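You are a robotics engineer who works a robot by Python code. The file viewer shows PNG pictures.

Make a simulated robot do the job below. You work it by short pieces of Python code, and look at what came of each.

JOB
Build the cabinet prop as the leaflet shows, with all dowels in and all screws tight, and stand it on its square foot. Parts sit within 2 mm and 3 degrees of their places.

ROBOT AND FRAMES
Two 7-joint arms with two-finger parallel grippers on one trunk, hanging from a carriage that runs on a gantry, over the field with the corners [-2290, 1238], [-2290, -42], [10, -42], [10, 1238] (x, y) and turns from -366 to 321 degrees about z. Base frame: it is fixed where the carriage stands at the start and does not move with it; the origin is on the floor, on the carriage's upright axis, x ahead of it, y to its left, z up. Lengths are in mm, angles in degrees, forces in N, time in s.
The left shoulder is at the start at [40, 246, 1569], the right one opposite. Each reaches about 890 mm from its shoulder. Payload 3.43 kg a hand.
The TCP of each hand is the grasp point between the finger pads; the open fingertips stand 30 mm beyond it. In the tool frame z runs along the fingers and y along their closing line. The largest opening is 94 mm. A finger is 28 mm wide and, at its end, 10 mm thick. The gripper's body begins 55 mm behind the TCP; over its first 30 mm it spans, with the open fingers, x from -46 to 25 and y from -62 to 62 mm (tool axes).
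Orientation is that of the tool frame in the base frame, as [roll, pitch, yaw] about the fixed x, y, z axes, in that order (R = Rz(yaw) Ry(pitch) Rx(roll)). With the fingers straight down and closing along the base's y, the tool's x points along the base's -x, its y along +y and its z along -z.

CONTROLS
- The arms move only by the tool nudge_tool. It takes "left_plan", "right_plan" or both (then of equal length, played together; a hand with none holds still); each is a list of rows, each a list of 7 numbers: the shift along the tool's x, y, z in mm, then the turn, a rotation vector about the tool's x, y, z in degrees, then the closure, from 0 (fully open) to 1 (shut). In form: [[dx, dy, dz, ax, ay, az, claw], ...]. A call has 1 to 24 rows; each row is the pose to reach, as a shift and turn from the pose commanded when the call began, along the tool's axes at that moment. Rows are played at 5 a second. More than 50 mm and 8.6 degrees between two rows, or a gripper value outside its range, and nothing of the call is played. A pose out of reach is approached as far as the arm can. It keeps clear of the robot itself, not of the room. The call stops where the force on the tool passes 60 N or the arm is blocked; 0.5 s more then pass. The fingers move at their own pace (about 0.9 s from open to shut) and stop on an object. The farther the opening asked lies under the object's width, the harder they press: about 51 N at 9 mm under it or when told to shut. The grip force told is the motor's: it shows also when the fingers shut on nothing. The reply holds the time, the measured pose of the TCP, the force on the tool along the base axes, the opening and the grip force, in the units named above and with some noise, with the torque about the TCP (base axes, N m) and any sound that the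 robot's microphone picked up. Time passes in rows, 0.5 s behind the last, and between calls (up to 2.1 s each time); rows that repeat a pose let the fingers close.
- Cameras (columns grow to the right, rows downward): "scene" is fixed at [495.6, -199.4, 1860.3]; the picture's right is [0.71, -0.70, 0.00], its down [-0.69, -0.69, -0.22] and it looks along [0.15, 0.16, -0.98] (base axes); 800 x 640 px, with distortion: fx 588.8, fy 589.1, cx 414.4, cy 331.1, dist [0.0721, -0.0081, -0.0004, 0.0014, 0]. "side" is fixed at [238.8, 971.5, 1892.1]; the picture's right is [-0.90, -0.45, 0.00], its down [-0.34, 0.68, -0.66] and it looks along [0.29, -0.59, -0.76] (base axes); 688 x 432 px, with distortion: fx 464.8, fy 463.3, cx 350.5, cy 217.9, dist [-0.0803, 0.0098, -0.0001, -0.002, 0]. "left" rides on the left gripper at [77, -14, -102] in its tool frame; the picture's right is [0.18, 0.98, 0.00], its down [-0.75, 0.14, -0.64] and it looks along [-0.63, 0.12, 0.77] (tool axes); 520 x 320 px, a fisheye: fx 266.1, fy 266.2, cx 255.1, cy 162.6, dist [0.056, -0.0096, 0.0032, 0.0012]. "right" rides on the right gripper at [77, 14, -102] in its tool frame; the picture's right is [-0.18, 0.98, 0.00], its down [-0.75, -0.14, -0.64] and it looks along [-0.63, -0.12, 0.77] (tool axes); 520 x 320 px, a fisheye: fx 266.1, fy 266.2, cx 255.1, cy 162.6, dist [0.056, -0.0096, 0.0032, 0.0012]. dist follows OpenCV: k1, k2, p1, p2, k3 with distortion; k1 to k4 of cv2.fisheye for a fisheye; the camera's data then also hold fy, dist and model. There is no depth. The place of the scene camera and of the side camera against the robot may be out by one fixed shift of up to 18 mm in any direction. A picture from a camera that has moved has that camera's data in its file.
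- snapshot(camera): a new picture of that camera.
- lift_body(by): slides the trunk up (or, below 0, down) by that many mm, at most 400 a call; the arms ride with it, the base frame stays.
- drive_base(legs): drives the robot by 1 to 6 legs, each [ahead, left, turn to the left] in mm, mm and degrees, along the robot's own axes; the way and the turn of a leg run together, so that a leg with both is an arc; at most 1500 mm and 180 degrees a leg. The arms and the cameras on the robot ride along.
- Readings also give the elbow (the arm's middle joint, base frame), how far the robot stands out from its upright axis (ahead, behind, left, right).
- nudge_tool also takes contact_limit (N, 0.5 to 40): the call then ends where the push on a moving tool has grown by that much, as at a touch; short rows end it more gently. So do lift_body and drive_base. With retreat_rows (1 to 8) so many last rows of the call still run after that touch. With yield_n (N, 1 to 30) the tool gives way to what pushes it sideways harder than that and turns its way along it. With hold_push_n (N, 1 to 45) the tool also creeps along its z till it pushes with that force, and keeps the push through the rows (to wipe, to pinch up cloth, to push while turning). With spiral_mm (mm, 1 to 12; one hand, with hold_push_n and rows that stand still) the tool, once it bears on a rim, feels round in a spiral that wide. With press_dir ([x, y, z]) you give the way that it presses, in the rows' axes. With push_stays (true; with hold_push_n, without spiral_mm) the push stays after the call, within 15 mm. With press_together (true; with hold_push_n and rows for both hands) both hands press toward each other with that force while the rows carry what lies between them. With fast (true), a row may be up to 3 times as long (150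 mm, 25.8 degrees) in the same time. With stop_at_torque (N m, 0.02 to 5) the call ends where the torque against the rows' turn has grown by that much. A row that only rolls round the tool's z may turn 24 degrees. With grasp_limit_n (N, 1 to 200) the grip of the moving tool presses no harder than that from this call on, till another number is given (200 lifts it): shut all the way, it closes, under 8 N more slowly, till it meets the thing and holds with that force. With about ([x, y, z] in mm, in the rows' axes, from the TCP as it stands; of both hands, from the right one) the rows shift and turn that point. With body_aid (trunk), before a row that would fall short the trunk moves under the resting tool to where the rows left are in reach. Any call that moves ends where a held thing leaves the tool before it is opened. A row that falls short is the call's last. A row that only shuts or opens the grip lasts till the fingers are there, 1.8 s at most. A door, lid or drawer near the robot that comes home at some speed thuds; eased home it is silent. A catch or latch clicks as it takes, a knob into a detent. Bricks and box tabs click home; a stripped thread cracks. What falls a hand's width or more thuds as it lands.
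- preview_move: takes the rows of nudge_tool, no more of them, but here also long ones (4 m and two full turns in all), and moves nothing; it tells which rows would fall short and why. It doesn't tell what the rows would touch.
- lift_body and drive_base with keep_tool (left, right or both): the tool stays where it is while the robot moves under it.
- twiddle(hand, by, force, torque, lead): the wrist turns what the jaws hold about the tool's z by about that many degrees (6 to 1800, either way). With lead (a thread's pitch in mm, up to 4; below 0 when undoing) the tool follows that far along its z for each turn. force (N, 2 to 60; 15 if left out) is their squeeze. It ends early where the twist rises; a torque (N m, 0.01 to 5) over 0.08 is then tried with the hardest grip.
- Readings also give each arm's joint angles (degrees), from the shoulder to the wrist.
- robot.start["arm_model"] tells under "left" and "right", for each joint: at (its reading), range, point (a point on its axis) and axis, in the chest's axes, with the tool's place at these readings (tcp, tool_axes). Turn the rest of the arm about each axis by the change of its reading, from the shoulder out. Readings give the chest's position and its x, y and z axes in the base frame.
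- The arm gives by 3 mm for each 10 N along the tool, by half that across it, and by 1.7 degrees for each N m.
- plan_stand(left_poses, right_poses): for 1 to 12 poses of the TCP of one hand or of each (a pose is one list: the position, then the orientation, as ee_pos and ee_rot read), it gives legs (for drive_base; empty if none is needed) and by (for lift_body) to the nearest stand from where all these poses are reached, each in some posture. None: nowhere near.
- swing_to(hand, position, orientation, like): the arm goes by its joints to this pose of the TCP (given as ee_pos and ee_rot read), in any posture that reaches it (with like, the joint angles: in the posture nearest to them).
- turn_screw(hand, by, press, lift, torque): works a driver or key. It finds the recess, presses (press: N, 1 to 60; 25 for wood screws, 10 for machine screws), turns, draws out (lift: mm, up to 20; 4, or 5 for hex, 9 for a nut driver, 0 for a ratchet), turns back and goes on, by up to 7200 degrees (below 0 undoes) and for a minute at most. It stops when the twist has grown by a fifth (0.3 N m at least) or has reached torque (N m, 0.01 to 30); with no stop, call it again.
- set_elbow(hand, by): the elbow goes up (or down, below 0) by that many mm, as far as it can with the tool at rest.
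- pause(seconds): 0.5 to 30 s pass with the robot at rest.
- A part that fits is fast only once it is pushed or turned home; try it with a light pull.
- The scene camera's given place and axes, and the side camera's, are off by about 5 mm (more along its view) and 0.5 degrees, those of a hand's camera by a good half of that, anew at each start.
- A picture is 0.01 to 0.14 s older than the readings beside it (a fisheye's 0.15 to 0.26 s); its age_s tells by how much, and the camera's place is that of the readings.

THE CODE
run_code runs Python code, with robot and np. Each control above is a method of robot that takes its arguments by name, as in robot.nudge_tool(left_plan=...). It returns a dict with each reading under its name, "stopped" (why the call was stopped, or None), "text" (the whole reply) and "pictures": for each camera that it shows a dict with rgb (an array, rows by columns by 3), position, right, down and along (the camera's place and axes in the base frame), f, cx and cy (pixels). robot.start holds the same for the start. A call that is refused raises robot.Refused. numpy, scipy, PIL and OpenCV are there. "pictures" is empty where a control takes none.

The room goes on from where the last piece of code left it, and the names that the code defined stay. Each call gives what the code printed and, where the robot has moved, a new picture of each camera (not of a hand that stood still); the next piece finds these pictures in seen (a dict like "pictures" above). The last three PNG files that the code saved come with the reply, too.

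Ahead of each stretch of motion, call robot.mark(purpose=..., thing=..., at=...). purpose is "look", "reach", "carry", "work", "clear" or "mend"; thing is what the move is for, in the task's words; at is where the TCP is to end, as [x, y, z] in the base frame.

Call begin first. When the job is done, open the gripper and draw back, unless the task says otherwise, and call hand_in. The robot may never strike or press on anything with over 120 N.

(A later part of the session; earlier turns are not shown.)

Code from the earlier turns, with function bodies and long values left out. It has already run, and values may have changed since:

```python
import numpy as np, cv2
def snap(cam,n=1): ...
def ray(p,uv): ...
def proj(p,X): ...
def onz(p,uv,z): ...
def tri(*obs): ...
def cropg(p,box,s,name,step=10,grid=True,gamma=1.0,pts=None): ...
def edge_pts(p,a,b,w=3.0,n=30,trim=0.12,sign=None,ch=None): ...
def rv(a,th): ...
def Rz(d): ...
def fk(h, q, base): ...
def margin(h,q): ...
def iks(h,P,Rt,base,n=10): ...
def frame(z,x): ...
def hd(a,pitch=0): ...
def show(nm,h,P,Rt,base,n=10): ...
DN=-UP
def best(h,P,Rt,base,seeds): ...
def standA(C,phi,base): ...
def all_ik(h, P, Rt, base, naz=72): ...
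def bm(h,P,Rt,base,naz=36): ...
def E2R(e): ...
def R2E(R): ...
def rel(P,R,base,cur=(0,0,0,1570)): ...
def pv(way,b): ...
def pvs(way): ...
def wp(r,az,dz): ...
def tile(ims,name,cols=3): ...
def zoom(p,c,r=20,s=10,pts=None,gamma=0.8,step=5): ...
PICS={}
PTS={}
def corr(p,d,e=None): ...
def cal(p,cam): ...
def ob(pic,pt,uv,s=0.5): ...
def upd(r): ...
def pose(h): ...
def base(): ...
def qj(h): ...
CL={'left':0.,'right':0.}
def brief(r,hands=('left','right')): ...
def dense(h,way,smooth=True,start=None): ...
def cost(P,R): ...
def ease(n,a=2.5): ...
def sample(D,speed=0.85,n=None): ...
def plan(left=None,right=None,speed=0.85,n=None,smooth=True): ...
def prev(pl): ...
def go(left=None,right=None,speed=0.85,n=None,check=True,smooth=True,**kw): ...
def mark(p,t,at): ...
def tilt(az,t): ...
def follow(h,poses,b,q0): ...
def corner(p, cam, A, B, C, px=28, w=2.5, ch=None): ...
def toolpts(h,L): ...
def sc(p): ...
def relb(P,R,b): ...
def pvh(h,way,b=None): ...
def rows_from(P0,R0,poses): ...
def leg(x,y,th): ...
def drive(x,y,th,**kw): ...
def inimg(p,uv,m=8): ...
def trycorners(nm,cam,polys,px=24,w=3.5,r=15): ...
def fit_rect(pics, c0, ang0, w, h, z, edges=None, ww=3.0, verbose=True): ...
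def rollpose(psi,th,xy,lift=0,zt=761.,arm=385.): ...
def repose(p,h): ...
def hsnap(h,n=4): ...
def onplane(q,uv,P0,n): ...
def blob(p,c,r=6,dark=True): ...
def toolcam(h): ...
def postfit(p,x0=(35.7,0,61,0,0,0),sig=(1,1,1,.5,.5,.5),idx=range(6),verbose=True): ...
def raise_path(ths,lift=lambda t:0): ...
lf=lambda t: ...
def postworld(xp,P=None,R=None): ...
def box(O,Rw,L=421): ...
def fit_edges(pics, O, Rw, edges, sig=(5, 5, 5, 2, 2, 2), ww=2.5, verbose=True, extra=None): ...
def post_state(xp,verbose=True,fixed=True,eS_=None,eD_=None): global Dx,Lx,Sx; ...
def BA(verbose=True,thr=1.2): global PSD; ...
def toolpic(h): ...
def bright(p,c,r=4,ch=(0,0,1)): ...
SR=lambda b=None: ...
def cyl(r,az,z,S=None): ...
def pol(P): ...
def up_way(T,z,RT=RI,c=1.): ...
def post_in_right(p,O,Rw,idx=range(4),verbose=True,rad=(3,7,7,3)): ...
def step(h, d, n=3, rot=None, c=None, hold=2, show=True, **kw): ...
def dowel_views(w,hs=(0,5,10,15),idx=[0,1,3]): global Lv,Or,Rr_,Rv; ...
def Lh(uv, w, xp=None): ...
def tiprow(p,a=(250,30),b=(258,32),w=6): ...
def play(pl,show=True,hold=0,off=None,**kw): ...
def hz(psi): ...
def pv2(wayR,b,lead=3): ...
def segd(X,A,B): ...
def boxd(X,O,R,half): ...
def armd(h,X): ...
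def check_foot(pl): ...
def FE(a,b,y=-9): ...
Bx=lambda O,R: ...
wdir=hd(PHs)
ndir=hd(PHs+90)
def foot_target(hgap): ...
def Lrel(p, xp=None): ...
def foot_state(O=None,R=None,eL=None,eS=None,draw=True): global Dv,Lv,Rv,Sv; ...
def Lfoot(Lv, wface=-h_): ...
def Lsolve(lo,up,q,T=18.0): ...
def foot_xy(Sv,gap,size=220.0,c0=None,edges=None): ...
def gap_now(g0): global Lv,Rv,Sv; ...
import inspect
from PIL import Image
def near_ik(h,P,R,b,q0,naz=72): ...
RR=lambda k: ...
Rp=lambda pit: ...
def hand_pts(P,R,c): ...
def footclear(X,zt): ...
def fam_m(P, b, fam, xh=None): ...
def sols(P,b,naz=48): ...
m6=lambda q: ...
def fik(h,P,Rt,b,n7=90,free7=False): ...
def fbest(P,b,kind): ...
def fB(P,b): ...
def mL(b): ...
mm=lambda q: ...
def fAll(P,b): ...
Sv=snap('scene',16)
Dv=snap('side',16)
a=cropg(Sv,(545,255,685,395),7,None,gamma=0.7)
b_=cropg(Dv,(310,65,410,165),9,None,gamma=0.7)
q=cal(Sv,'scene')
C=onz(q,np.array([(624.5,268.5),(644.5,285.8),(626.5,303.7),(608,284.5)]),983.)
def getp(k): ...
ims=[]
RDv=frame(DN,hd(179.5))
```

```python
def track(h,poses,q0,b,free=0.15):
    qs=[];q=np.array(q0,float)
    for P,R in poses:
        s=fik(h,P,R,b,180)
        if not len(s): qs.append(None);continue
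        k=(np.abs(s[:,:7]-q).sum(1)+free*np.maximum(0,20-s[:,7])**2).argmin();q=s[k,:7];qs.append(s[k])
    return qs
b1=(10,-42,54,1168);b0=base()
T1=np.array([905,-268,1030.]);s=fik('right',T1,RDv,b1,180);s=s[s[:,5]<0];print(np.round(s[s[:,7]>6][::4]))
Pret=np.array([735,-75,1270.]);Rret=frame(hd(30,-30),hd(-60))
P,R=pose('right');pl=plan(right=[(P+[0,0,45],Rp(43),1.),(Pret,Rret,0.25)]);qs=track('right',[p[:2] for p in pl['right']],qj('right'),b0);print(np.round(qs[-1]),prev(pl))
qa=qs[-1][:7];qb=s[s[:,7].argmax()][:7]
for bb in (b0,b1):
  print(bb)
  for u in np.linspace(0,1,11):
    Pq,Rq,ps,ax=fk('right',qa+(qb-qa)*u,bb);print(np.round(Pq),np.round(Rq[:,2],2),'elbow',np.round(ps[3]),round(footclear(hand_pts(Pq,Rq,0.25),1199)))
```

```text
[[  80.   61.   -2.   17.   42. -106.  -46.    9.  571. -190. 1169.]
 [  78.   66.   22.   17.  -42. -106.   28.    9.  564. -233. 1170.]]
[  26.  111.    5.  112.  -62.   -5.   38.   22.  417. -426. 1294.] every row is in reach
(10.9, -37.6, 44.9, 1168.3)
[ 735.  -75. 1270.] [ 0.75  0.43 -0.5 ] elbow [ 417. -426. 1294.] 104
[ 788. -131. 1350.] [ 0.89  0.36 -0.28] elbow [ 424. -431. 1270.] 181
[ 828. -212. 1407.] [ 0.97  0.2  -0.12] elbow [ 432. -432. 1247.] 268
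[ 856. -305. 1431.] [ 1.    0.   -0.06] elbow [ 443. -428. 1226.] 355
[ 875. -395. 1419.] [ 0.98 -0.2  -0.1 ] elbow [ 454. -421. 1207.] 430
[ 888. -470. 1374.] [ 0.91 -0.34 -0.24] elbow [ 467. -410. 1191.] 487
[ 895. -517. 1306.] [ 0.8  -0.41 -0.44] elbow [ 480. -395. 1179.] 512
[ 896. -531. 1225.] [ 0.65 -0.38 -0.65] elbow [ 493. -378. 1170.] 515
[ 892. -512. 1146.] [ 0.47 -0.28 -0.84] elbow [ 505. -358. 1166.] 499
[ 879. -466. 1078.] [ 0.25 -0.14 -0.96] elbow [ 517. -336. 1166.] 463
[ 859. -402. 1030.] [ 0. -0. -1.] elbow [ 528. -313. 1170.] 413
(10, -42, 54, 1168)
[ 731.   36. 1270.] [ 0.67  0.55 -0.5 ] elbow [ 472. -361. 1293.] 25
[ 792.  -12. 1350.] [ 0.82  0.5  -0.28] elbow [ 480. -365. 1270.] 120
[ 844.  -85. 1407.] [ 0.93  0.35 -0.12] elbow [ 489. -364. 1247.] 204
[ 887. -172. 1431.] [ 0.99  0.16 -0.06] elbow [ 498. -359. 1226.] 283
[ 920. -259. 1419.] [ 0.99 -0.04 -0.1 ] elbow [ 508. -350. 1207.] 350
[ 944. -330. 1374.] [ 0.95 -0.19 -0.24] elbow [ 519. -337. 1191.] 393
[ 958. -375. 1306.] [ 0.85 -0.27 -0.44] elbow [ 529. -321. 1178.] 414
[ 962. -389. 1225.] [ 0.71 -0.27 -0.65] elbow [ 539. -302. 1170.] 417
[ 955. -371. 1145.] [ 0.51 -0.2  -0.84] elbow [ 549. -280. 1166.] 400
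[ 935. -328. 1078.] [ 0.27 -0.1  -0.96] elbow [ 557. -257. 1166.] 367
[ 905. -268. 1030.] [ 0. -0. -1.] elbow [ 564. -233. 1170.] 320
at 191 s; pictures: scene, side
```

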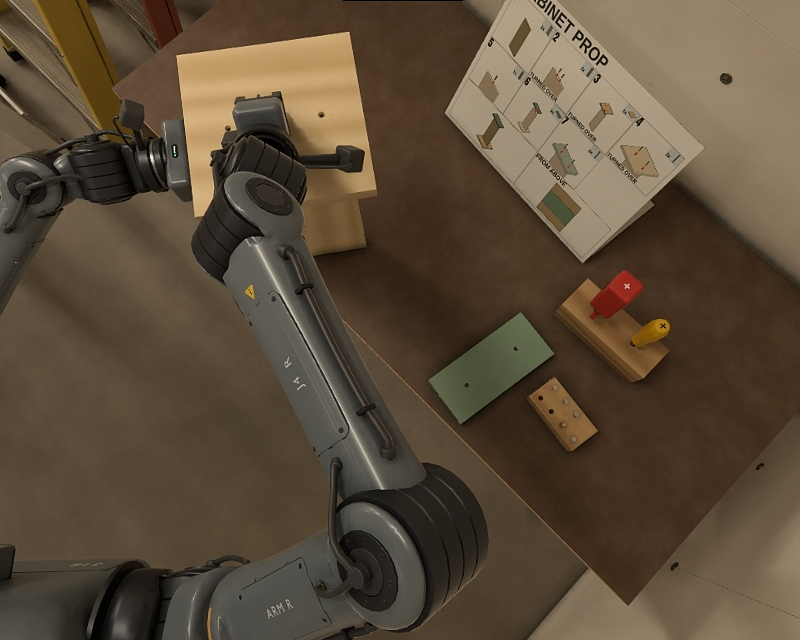

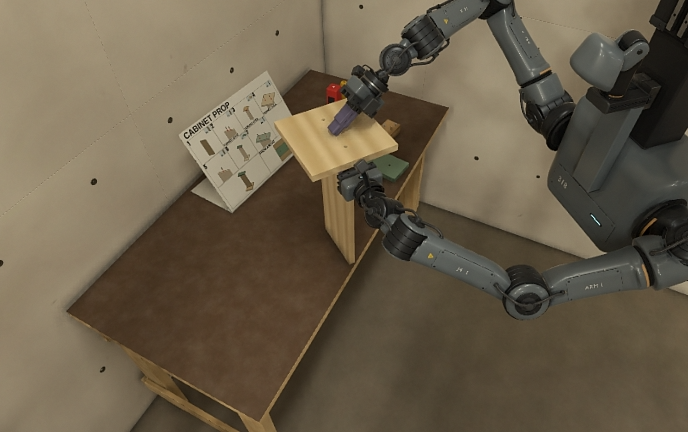

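```python
P,R=pose('right')
T1b,R1b=rel(T1,RDv,b1,cur=b0);print(np.round(T1b),np.round(R2E(R1b)))
def tryp(way,extra=True):
    pl=plan(right=way);n=len(pl['right']);idx=np.unique(np.round(np.linspace(0,n-1,22)).astype(int));rows=[pl['right'][i] for i in idx]
    Pe,Re,c=rows[-1]
    if extra: rows+= [(Pe,Rz(35)@Re,c),(Pe,Rz(-35)@Re,c)]
    return n,robot.preview_move(right_plan=rows_from(*pose('right'),rows))['text']
up=(P+[0,0,45],Rp(43),1.)
def camdown(az,pit): return frame(hd(az,pit),hd(az,pit-90))
cand={
'direct':[up,(Pret,Rret,.25),(T1b,R1b,.25)],
'mid30':[up,(Pret,Rret,.25),([850,-290,1170],camdown(-15,-30),.25),(T1b,R1b,.25)],
'mid10':[up,(np.array([735,-75,1265.]),frame(hd(25,-20),hd(-65)+0.6*DN),.25),([860,-290,1170],camdown(-15,-10),.25),([885,-370,1080],camdown(-20,-55),.25),(T1b,R1b,.25)],
}
for k,w in cand.items(): print(k,tryp(w))
```

```text
[ 859. -402. 1030.] [180.   0. 170.]
direct (28, 'every row is in reach')
mid30 (34, 'every row is in reach')
mid10 (33, 'every row is in reach')
at 191 s; pictures: scene, side
```

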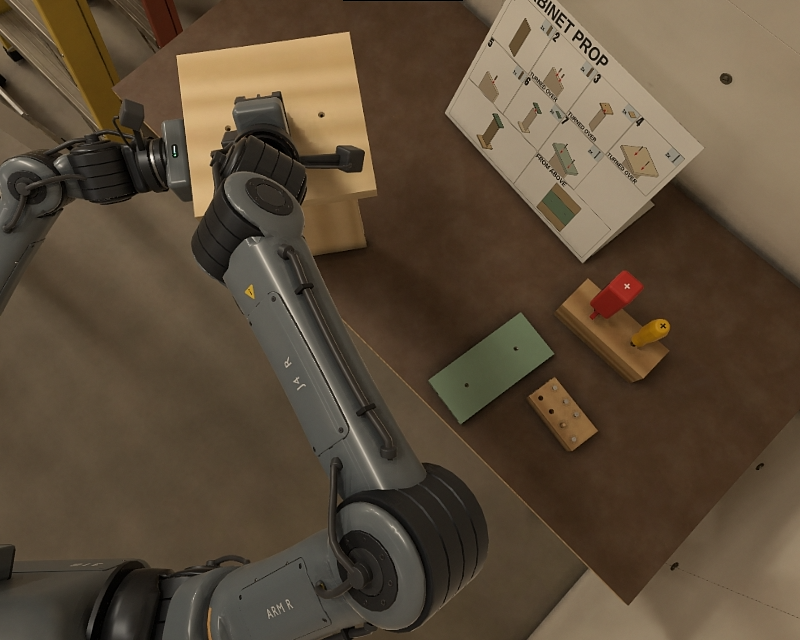

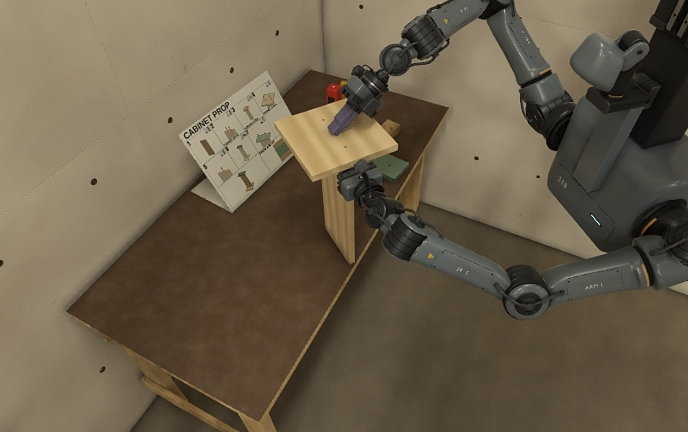

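```python
def play_from(h,start,way,speed=0.85,n=None,hold=0,**kw):
    pl=sample({h:dense(h,way,True,start=start)},speed,n)[h];pl=pl+[pl[-1]]*hold
    assert len(pl)<=24,len(pl)
    r=upd(robot.nudge_tool(**{h+'_plan':rows_from(*start,pl)},**kw));CL[h]=pl[-1][2];brief(r,[h]);return r
Pc=np.array([657.6,176.1,1187.])-1.5*ndir
mark('clear','square foot',Pret)
r=play_from('right',(Pc,Rp(45)),[(Pc+[0,0,50],Rp(45),1.),(Pc+[0,0,85]-25*ndir+10*wdir,Rp(43),0.9),(Pret,Rret,0.25)],n=15)
pl=plan(right=[(T1b,R1b,.25)]);rows=pl['right'];print(len(rows))
rows2=[rows[i] for i in np.unique(np.round(np.linspace(0,len(rows)-1,20)).astype(int))]
print(robot.preview_move(right_plan=rows_from(*pose('right'),rows2+[(T1b,Rz(a)@R1b,.25) for a in (90,0,-90)]))['text'])
for q in track('right',[p[:2] for p in rows],qj('right'),base())[::2]: print(None if q is None else np.round(q))
```

```text
t 195.0 stopped: None base [  10.9  -37.6   44.9 1169.1]
  right [733.4, -76.9, 1274.7] [-120.0, -0.1, -60.1] F [0.3, -0.7, 0.3] T [0.0, 0.02, 0.02] gap 73.4 0.0 
     q [21.4, 104.1, 15.5, 110.2, -70.8, -8.9, 35.2] elb [438.5, -415.7, 1265.9]
  * right joints allow a turn about the tool's z of : [130.0, -220.0]
21
right hand would fall short: row 23 (row 23: joint 1, 7 at its end (1 is at the shoulder); short by 2.0 mm and 41.0 degrees; another posture of the arm reaches the last pose; with body_aid the robot looks for a place from which the rows are in reach)
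[  24.  105.   12.  110.  -71.   -9.   38.   13.  435. -421. 1269.]
[  27.  110.    2.  110.  -69.   -9.   50.   15.  419. -427. 1289.]
[  26.  114.   -3.  108.  -69.   -8.   62.   15.  410. -425. 1306.]
[  21.  120.   -8.  105.  -67.   -4.   74.   17.  400. -416. 1334.]
[  17.  119.   -8.   99.  -71.   -2.   82.   13.  411. -408. 1331.]
[  11.  120.   -9.   91.  -71.    4.   90.   13.  420. -394. 1339.]
[   2.  124.  -12.   83.  -68.   13.   98.   16.  431. -370. 1352.]
[  -8.  123.  -10.   70.  -69.   22.  102.   15.  456. -348. 1341.]
[ -25.  124.  -10.   54.  -68.   38.  106.   16.  488. -312. 1324.]
[ -48.  126.  -16.   33.  -58.   66.  116.   18.  526. -268. 1273.]
[ -52.  124.  -27.   30.  -29.   78.  146.   14.  529. -277. 1255.]
at 195 s; pictures: scene, right, left, side
```

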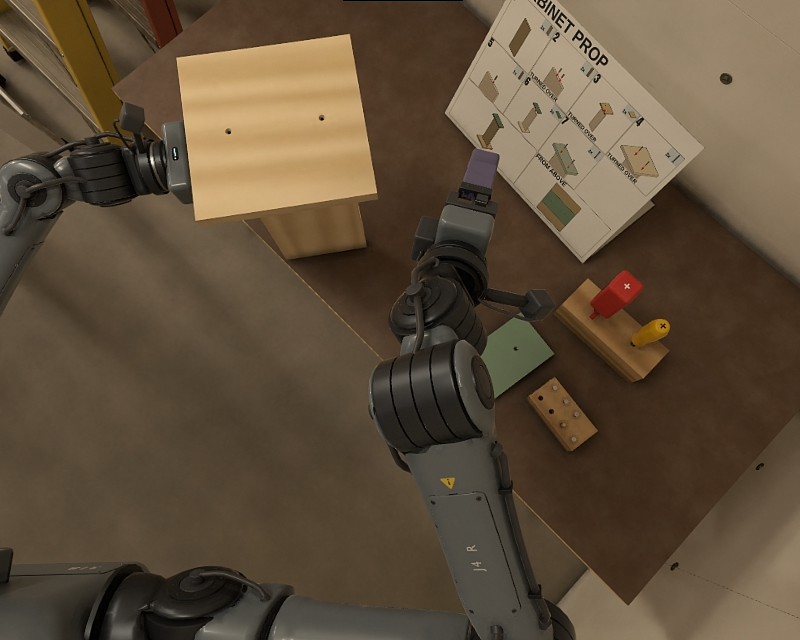

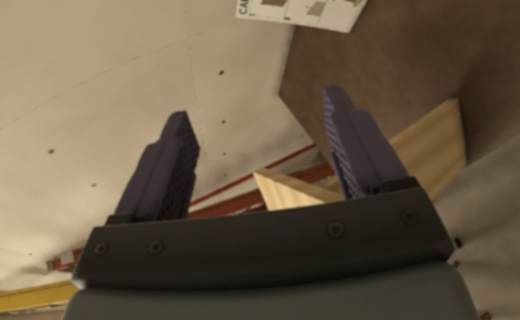

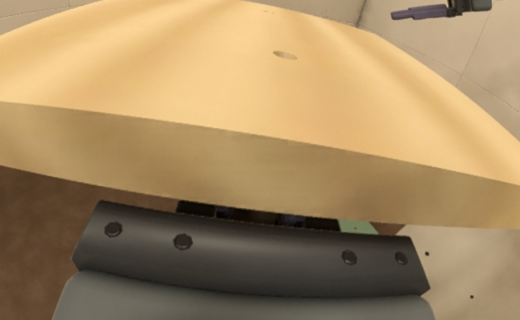

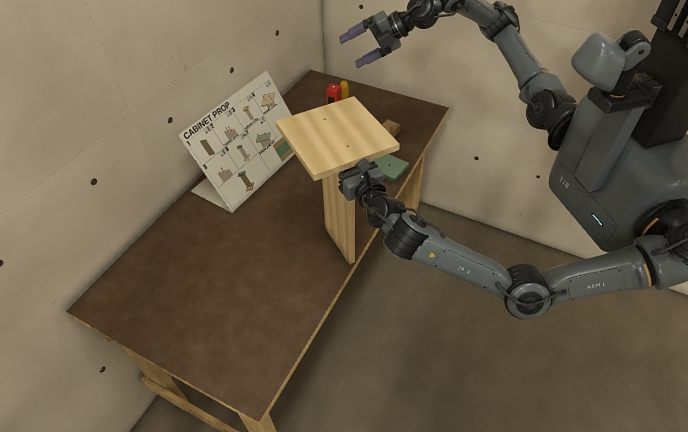

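```python
def tryp(way,ex=(90,0,-90)):
    pl=plan(right=way);n=len(pl['right']);idx=np.unique(np.round(np.linspace(0,n-1,24-len(ex))).astype(int));rows=[pl['right'][i] for i in idx]
    Pe,Re,c=rows[-1]
    rows+= [(Pe,Rz(a)@Re,c) for a in ex]
    return n,robot.preview_move(right_plan=rows_from(*pose('right'),rows))['text'][:150]
cand={
'mid30':[([850,-290,1170],camdown(-15,-30),.25),(T1b,R1b,.25)],
'mid10':[([860,-290,1170],camdown(-15,-10),.25),([885,-370,1080],camdown(-20,-55),.25),(T1b,R1b,.25)],
'mid0':[([880,-280,1200],camdown(-10,0),.25),([920,-370,1120],camdown(-20,-40),.25),(T1b,R1b,.25)],
'mid-20':[([900,-300,1200],camdown(-15,-20),.25),([925,-380,1110],camdown(-20,-55),.25),(T1b,R1b,.25)],
'mid+10':[([880,-280,1230],camdown(-10,10),.25),([950,-390,1160],camdown(-20,-30),.25),([915,-410,1080],camdown(-20,-65),.25),(T1b,R1b,.25)],
}
for k,w in cand.items():
    print(k,tryp(w));qs=track('right',[p[:2] for p in plan(right=w)['right']],qj('right'),base());print('   ',None if qs[-1] is None else np.round(qs[-1]))
```

```text
mid30 (26, 'right hand would fall short: row 24 (row 24: joint 1, 7 at its end (1 is at the shoulder); short by 2.0 mm and 41.0 degrees; another posture of the ar')
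    [ -52.  124.  -27.   30.  -29.   78.  146.   14.  529. -277. 1255.]
mid10 (29, 'right hand would fall short: row 24 (row 24: joint 1, 7 at its end (1 is at the shoulder); short by 2.0 mm and 41.0 degrees; another posture of the ar')
    [ -54.  124.  -25.   29.  -31.   79.  144.   12.  530. -276. 1251.]
mid0 (30, 'every row is in reach')
    [  97.   68.   -2.    3.  -41.  -97.   28.    1.  522. -317. 1216.]
mid-20 (28, 'every row is in reach')
    [ -55.  124.  -24.   27.  -33.   80.  142.   11.  531. -275. 1247.]
mid+10 (31, 'every row is in reach')
    [  78.   66.   22.   17.  -42. -106.   28.    9.  528. -313. 1170.]
at 195 s; pictures: scene, side
```

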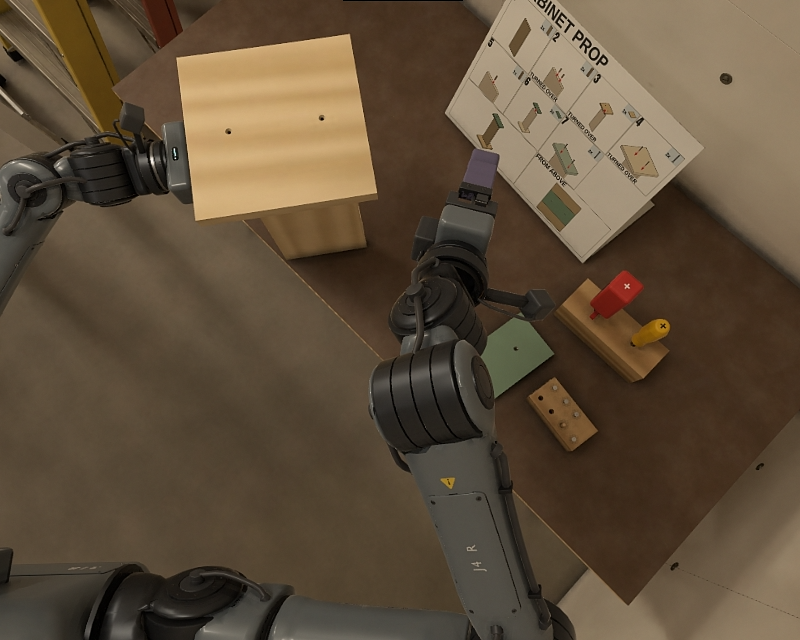

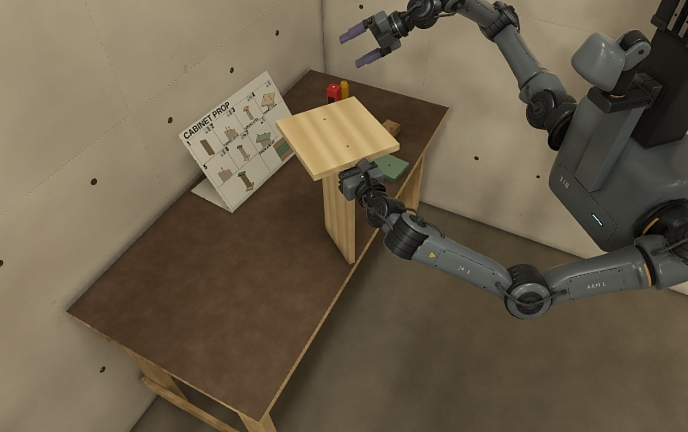

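```python
mark('reach','electric driver',T1)
r=go(right=cand['mid+10'])
```

```text
t 203.3 stopped: None base [  10.9  -37.6   44.9 1168.2]
  right [858.7, -401.2, 1028.9] [179.8, -0.2, 170.4] F [0.0, 0.0, 0.2] T [-0.02, 0.01, 0.0] gap 70.4 0.0 
     q [83.9, 60.1, -4.2, 13.3, 43.2, -104.2, -47.5] elb [540.2, -269.2, 1179.6]
  * right joints allow a turn about the tool's z of : [0.0, -200.0]
at 203 s; pictures: scene, right, side
```

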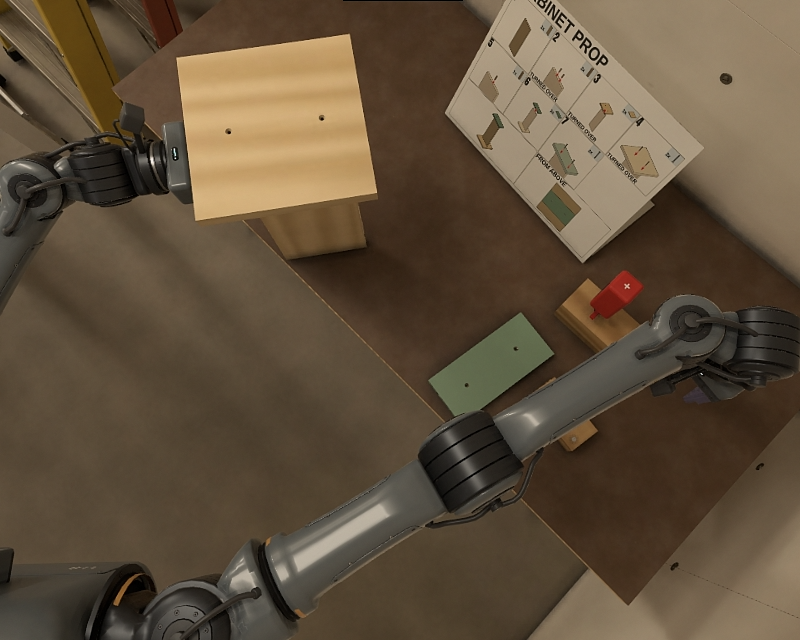

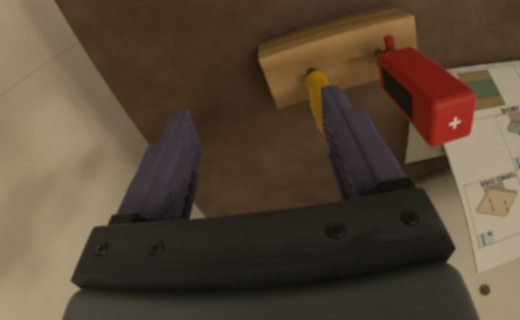

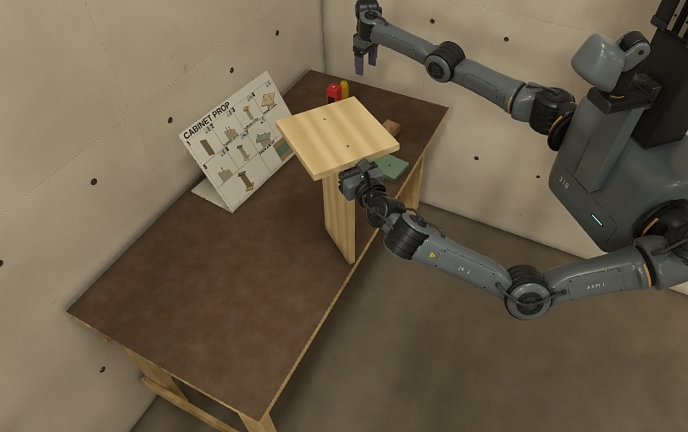

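```python
Ra=hsnap('right',8);Image.fromarray(cropg(Ra,(340,10,500,160),6,None,gamma=0.7)).save('a.png')
mark('reach','electric driver',T1)
r=drive(10,-42,54,keep_tool='left')
Rb_=hsnap('right',8);Image.fromarray(cropg(Rb_,(150,10,370,220),5,None,gamma=0.7)).save('b.png')
```

```text
t 205.4 stopped: None base [   6.6  -37.4   54.2 1168.3]
  left [627.4, 214.0, 1143.9] [-1.8, -88.7, 146.5] F [2.6, -0.9, 0.0] T [-0.25, -0.23, -0.11] gap 22.4 51.7 
     q [74.0, -23.0, -41.4, 35.8, -44.5, 16.1, -144.8] elb [130.0, 290.7, 1108.1]
  right [903.8, -262.5, 1027.9] [179.8, -0.3, 179.5] F [-0.7, 0.0, 0.5] T [0.0, 0.01, 0.01] gap 70.4 0.0 
     q [83.8, 60.1, -4.2, 13.4, 43.5, -104.3, -47.8] elb [568.8, -182.2, 1178.4]
at 205 s; pictures: scene, right, side, a.png, b.png
```

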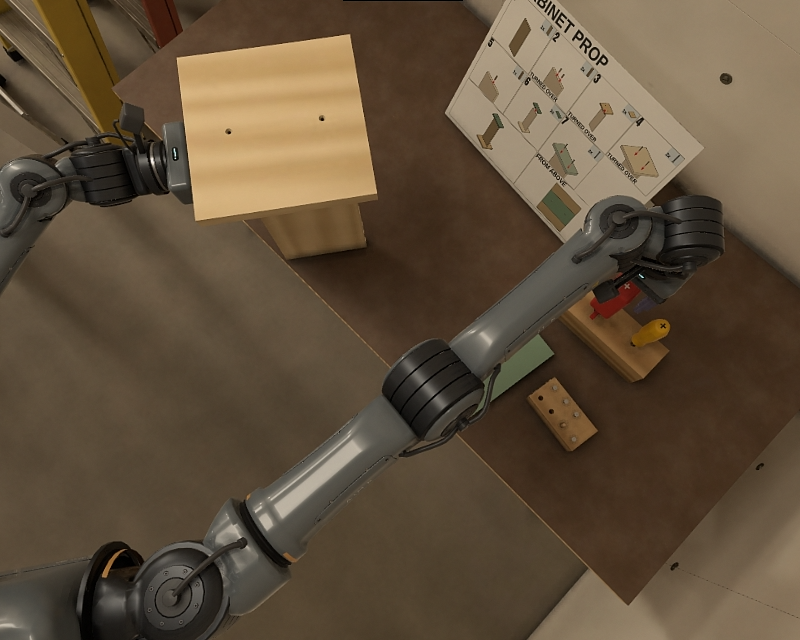

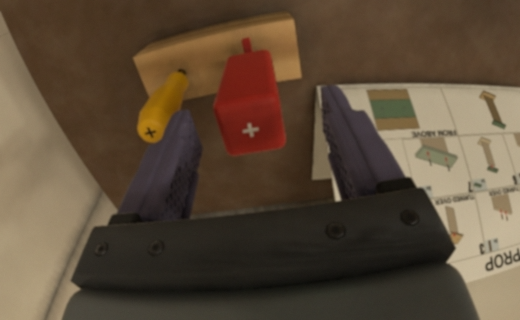

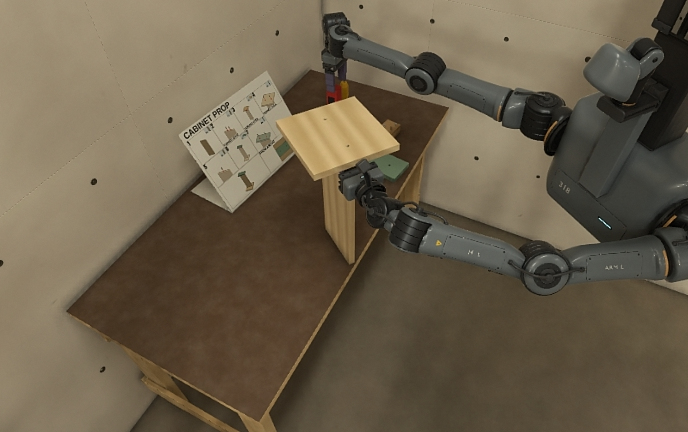

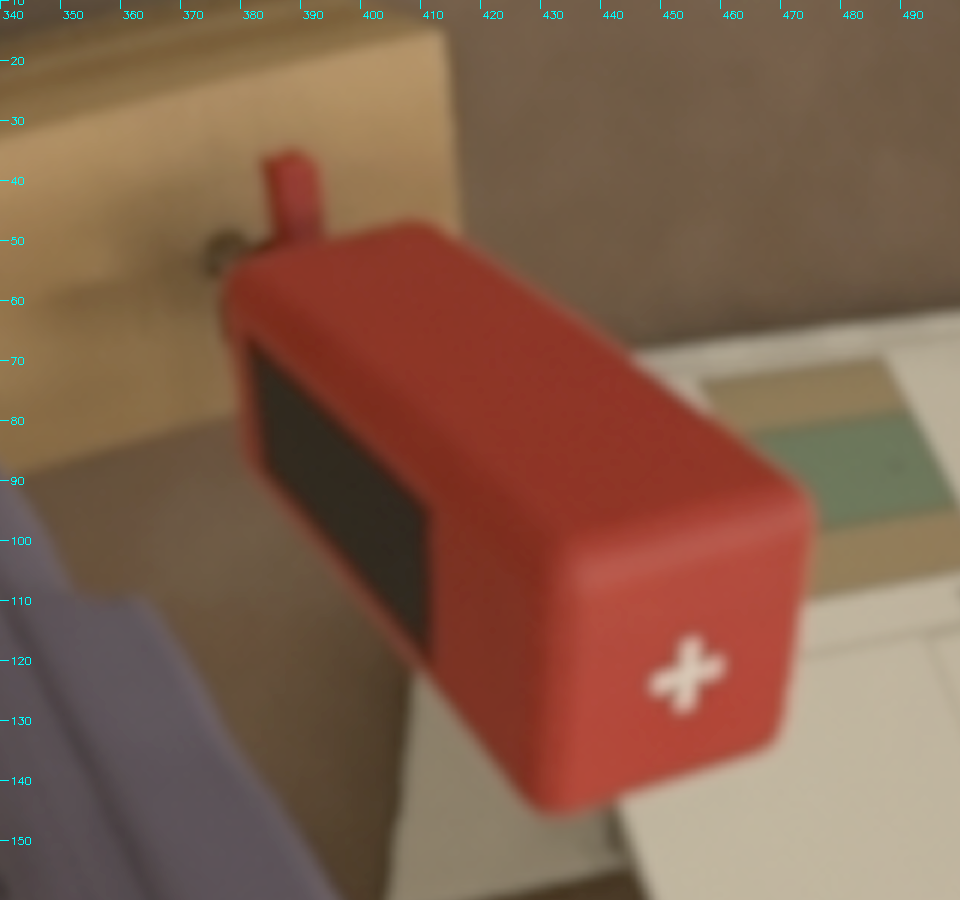

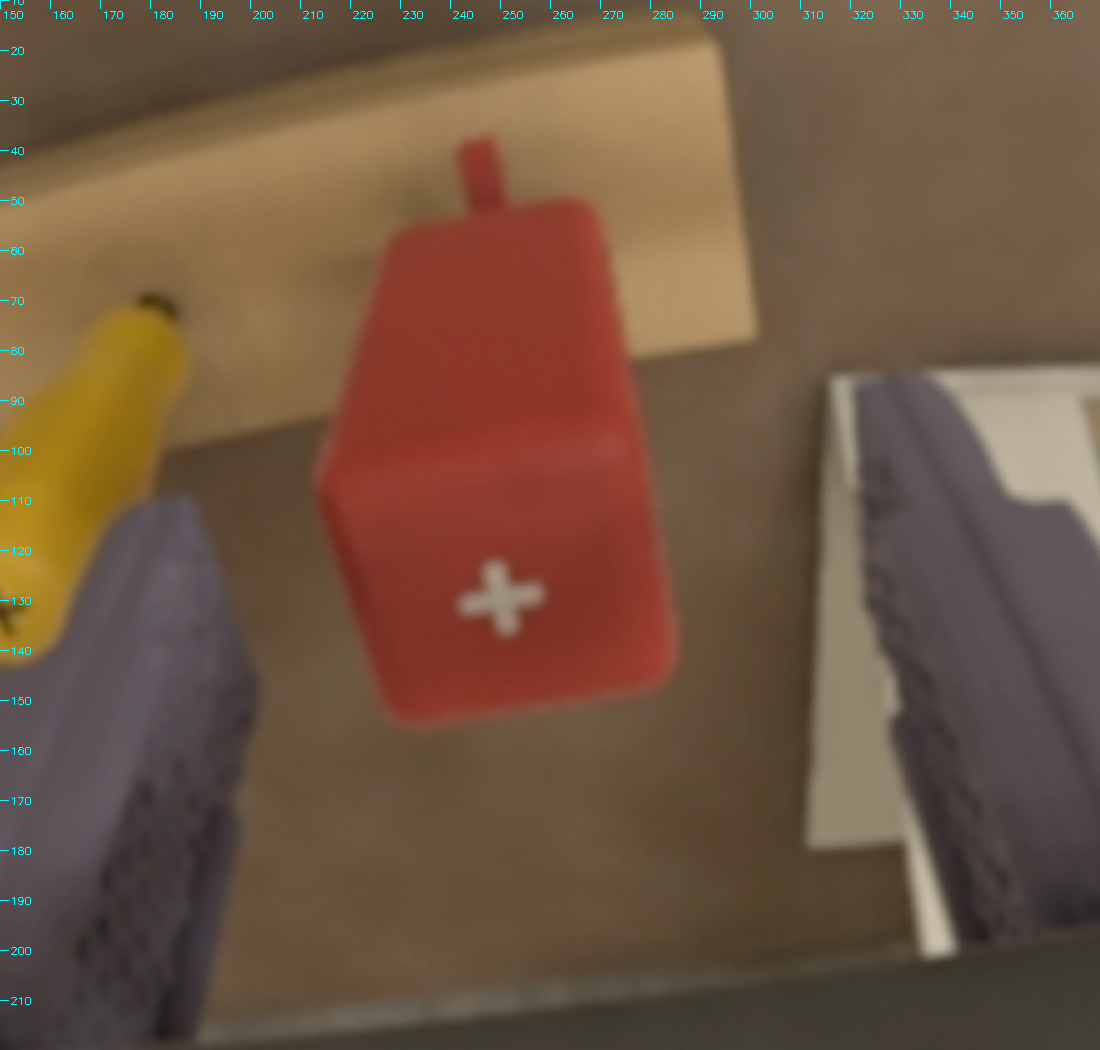

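```python
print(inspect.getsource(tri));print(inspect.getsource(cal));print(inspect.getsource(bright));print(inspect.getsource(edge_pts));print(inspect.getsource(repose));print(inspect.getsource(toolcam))
qa,qb,qs=cal(Ra,'right'),cal(Rb_,'right'),cal(Sv,'scene');qd=cal(getp('D6')[0],'side')
print(tri([(qa,(454.5,122.3)),(qb,(250.2,129.6)),(qs,(626.6,285.7))]))
print(onz(qa,np.array([(454.5,122.3)]),984),onz(qb,np.array([(250.2,129.6)]),984),onz(qs,np.array([(626.6,285.7)]),984))
print('hole',onz(qa,np.array([(378,52.5)]),830.2),onz(qd,np.array([(334.2,122)]),830.2))
```

```text
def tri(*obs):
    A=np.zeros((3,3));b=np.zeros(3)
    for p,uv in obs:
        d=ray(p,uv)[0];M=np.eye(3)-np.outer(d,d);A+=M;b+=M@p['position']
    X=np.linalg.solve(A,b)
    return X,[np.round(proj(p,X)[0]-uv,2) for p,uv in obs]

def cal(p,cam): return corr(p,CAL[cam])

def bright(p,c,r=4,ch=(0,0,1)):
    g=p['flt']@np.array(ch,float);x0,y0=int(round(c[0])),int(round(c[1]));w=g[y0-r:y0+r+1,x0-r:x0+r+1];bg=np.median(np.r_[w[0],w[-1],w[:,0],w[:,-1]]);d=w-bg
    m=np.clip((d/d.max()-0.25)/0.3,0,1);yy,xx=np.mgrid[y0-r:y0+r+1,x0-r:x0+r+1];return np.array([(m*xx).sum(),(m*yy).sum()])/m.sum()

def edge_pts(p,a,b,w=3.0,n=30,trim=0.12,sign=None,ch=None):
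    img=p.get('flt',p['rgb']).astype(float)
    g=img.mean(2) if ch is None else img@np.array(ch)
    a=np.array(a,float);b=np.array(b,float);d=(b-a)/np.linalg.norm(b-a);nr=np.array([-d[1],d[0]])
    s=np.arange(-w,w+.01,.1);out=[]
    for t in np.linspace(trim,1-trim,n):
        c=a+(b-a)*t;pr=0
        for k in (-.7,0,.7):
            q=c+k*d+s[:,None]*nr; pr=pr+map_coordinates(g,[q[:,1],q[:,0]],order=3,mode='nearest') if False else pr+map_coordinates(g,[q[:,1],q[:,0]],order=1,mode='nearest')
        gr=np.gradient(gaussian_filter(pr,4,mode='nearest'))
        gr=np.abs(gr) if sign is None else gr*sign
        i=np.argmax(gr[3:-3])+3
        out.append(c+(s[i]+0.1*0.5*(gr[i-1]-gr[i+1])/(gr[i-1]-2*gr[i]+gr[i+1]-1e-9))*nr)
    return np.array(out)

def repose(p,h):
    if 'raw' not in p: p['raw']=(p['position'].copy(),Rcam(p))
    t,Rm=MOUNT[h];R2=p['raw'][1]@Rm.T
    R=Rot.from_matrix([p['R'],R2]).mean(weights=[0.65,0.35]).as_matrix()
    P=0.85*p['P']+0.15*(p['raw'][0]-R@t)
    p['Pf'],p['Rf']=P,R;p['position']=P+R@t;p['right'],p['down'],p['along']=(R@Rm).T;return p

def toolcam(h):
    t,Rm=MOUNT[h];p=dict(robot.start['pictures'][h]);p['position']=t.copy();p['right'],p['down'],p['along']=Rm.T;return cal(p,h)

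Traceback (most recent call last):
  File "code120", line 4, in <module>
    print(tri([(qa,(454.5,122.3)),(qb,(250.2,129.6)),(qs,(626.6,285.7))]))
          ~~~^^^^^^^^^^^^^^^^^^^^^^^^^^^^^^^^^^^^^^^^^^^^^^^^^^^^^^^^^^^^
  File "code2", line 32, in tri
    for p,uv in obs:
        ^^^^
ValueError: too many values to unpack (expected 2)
at 205 s; pictures: none, as the robot has not moved
```

```python
print(tri((qa,(454.5,122.3)),(qb,(250.2,129.6)),(qs,(626.6,285.7))))
print(onz(qa,np.array([(454.5,122.3)]),984),onz(qb,np.array([(250.2,129.6)]),984),onz(qs,np.array([(626.6,285.7)]),984))
print('hole',onz(qa,np.array([(378,52.5)]),830.2),onz(qd,np.array([(334.2,122)]),830.2))
print('bar tip',tri((qa,(387.5,35.3)),(qb,(245.3,38))))
print('pad',onplane(qa,np.array([(381,65.5),(411.7,95),(411.7,121.5),(384,88)]),np.array([918,-288.3,900.]),np.array([0,1.,0])))
print('front edges',onplane(qb,np.array([(228,58),(213,105),(269,52),(277,97)]),np.array([901,-268,900.]),np.array([1.,0,0])))
```

```text
(array([ 915.39, -268.44,  986.42]), [array([-0.36,  3.79]), array([ 0.3 , -1.92]), array([-1.  ,  0.47])])
[[ 914.11 -266.66  984.  ]] [[ 918.26 -269.25  984.  ]] [[ 918.19 -269.14  984.  ]]
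hole [[ 911.68 -266.96  830.2 ]] [[ 918.68 -268.7   830.2 ]]
bar tip (array([ 883.65, -268.19,  867.94]), [array([-0.03,  3.39]), array([ 0.22, -3.61])])
pad [[ 899.74 -288.3   891.84]
 [ 900.8  -288.3   954.35]
 [ 926.62 -288.3   953.64]
 [ 924.13 -288.3   893.04]]
front edges [[ 901.   -288.79  876.2 ]
 [ 901.   -290.15  974.43]
 [ 901.   -249.39  882.77]
 [ 901.   -249.15  979.75]]
at 205 s; pictures: none, as the robot has not moved
```

```python
DRV=np.array([918.3,-269.1,937.])
mark('reach','electric driver',DRV)
r=go(right=[([914,-268,1000],RDv,0.28),(DRV,RDv,0.36)],n=9,hold=2)
Rc=hsnap('right',8);Image.fromarray(cropg(Rc,(130,0,390,260),4,None,gamma=0.7)).save('b.png')
print(Rc['Pf'],R2E(Rc['Rf']))
```

```text
t 207.6 stopped: None base [   6.6  -37.4   54.2 1170.1]
  right [919.5, -269.0, 937.9] [-179.9, 0.2, 179.4] F [-0.8, -0.2, -0.5] T [0.02, -0.02, 0.0] gap 60.4 0.0 
     q [67.3, 59.8, 18.4, 15.0, 21.6, -93.9, -28.4] elb [567.2, -193.0, 1131.7]
  * left_mean force : [0.69, -0.08, -0.33]
  * right_mean force : [-0.06, 0.15, -0.39]
  * right joints allow a turn about the tool's z of : [200.0, -180.0]
[ 919.26 -268.9   938.04] [179.98470808236763, 0.18361477957419772, 179.48257665478377]
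at 208 s; pictures: scene, right, side, b.png
```

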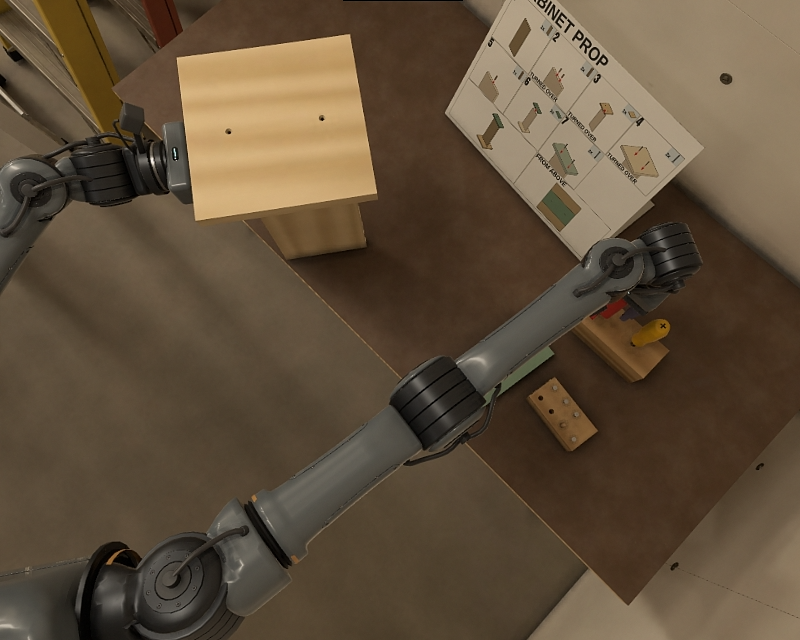

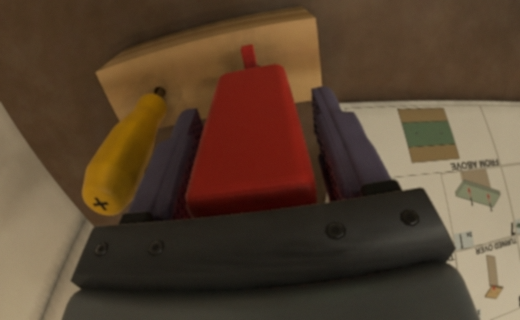

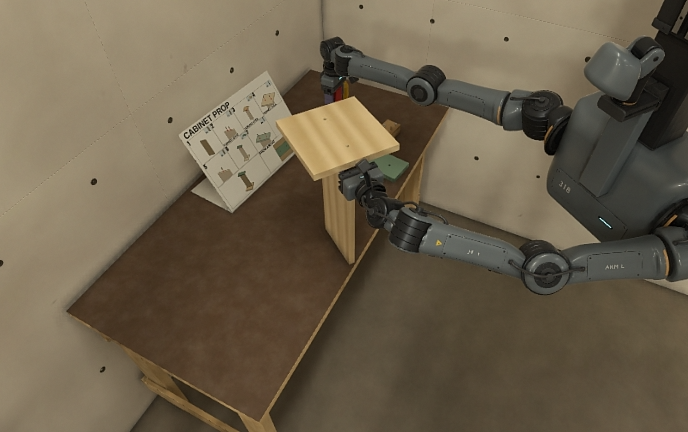

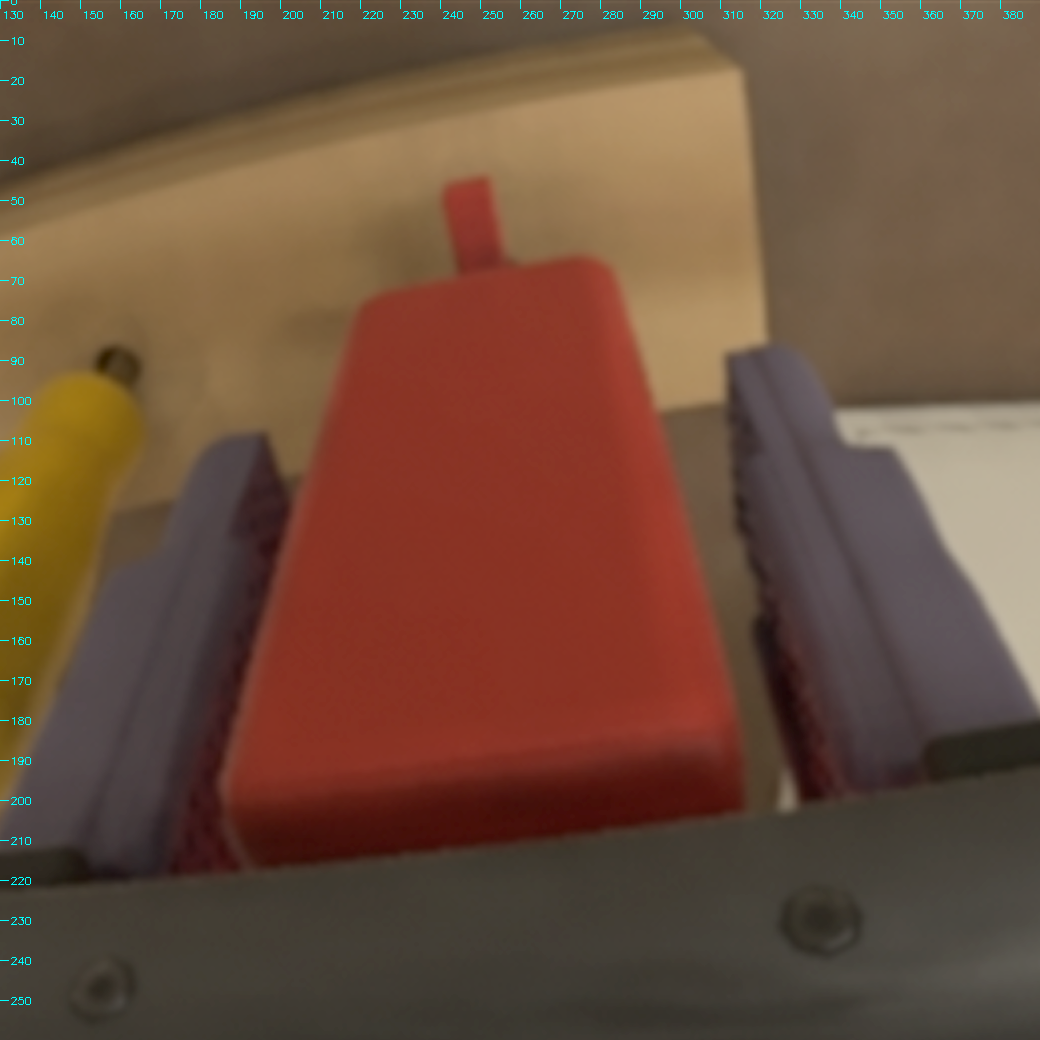

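```python
mark('reach','electric driver',DRV)
P,R=pose('right')
r=play({'right':[(P+[-0.8,0,-0.5],R,0.45),(P+[-0.8,0,-0.5],R,1.0)]},hold=2)
Rd=hsnap('right',8);print(Rd['Pf'],R2E(Rd['Rf']));DRVgrip=(Rd['Pf'].copy(),Rd['Rf'].copy(),base())
Image.fromarray(cropg(Rd,(130,0,390,260),4,None,gamma=0.7)).save('b.png')
```

```text
t 209.2 stopped: None base [   6.6  -37.4   54.2 1170. ]
  right [916.7, -269.0, 938.7] [-179.9, 0.2, 179.4] F [0.7, -0.7, -0.1] T [-0.03, 0.01, -0.02] gap 46.0 50.7 
     q [66.7, 59.6, 18.7, 15.7, 23.5, -94.2, -30.1] elb [569.6, -191.9, 1131.1]
  * left_mean force : [0.43, 0.1, 0.1]
  * right_mean force : [0.04, 0.0, -0.28]
  * right joints allow a turn about the tool's z of : [200.0, -180.0]
[ 916.69 -268.99  938.62] [-179.9694752346326, 0.19433314867828225, 179.4316761973733]
at 209 s; pictures: scene, right, side, b.png
```

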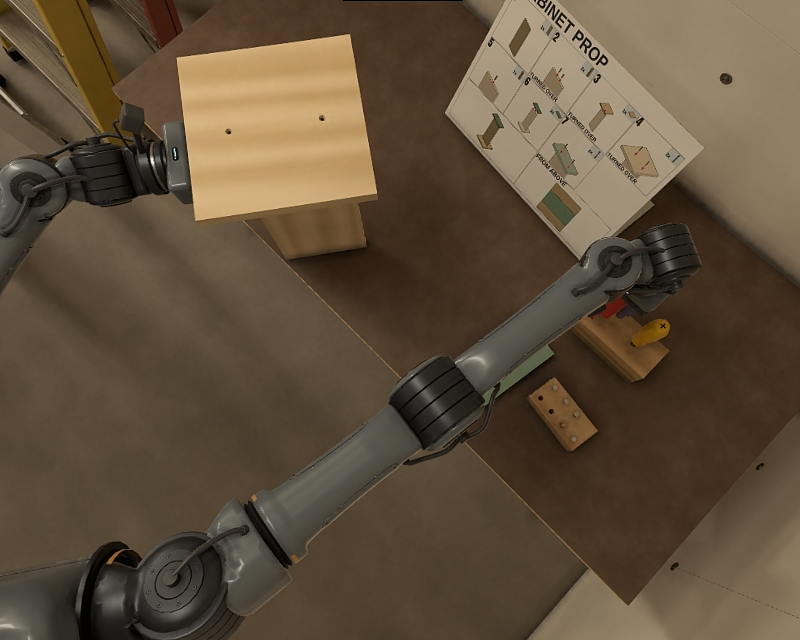

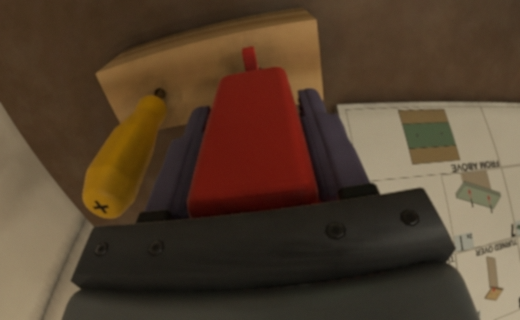

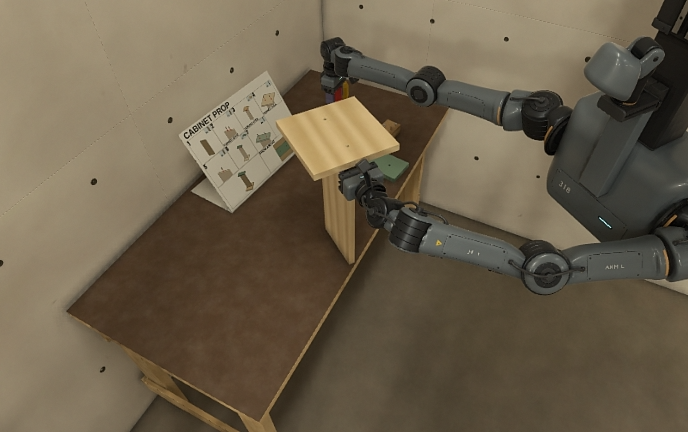

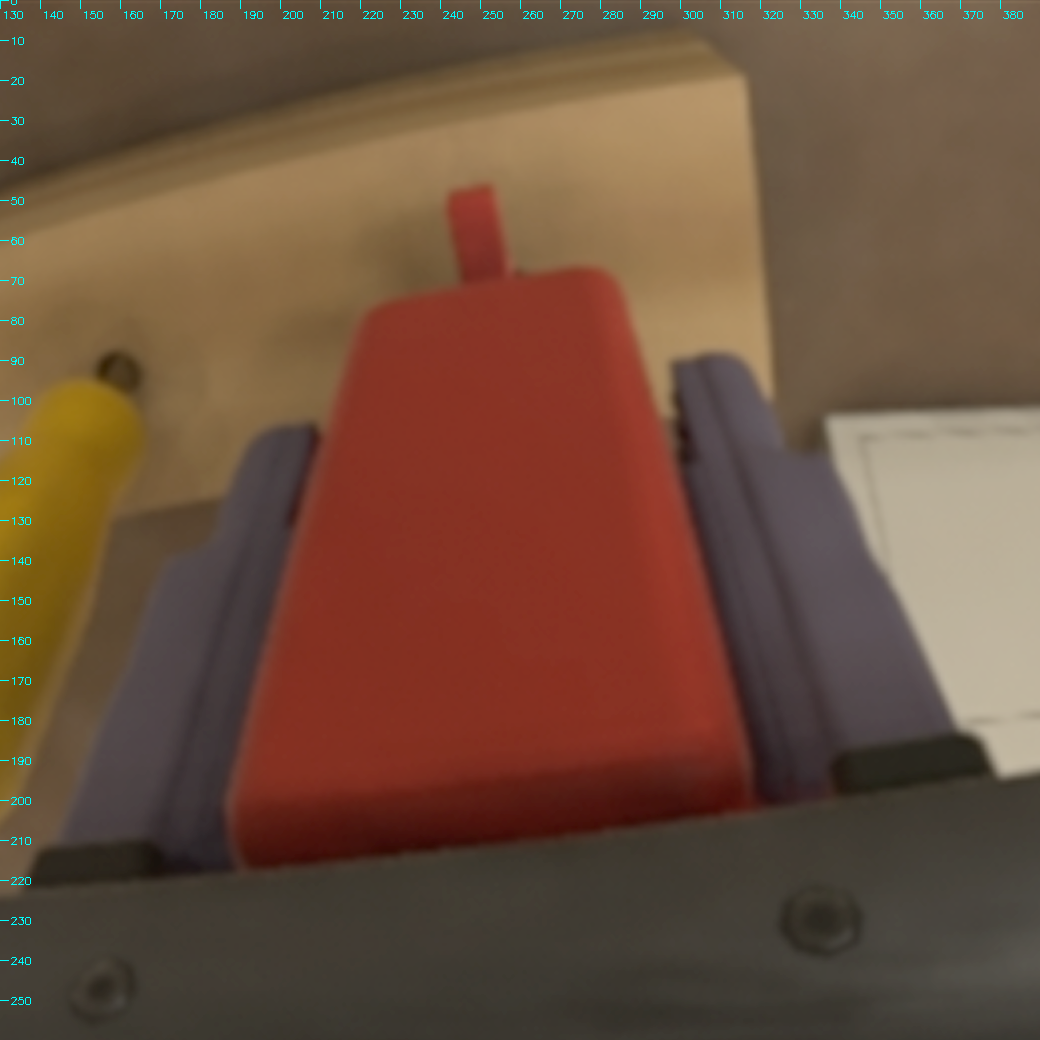

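```python
P,R=pose('right')
mark('carry','electric driver',P+[0,0,80])
r=go(right=[(P+[0,0,80],R,1.)],n=8,hold=2)
Re=hsnap('right',8);print(Re['Pf'],R2E(Re['Rf']));Se=snap('scene',12);De=snap('side',12)
tile([cropg(Re,(215,0,295,80),8,None,gamma=0.7),cropg(Se,(575,260,655,340),8,None,gamma=0.7),cropg(De,(300,50,380,130),8,None,gamma=0.7)],'b.png',3)
```

```text
t 211.7 stopped: None base [   6.6  -37.4   54.2 1167. ]
  right [916.3, -268.5, 1016.3] [-179.9, 0.2, 179.4] F [-0.2, -0.6, -4.0] T [0.02, 0.01, 0.03] gap 46.0 50.1 
     q [79.9, 61.6, 4.1, 15.6, 24.6, -101.6, -31.1] elb [568.8, -193.4, 1168.6]
  * left_mean force : [0.91, -0.53, -0.3]
  * right_mean force : [0.09, 0.32, -2.66]
  * right joints allow a turn about the tool's z of : [0.0, -180.0]
[ 916.22 -268.58 1016.67] [-179.93832063900038, 0.20312143063360577, 179.4621205414743]
at 212 s; pictures: scene, right, side, b.png
```

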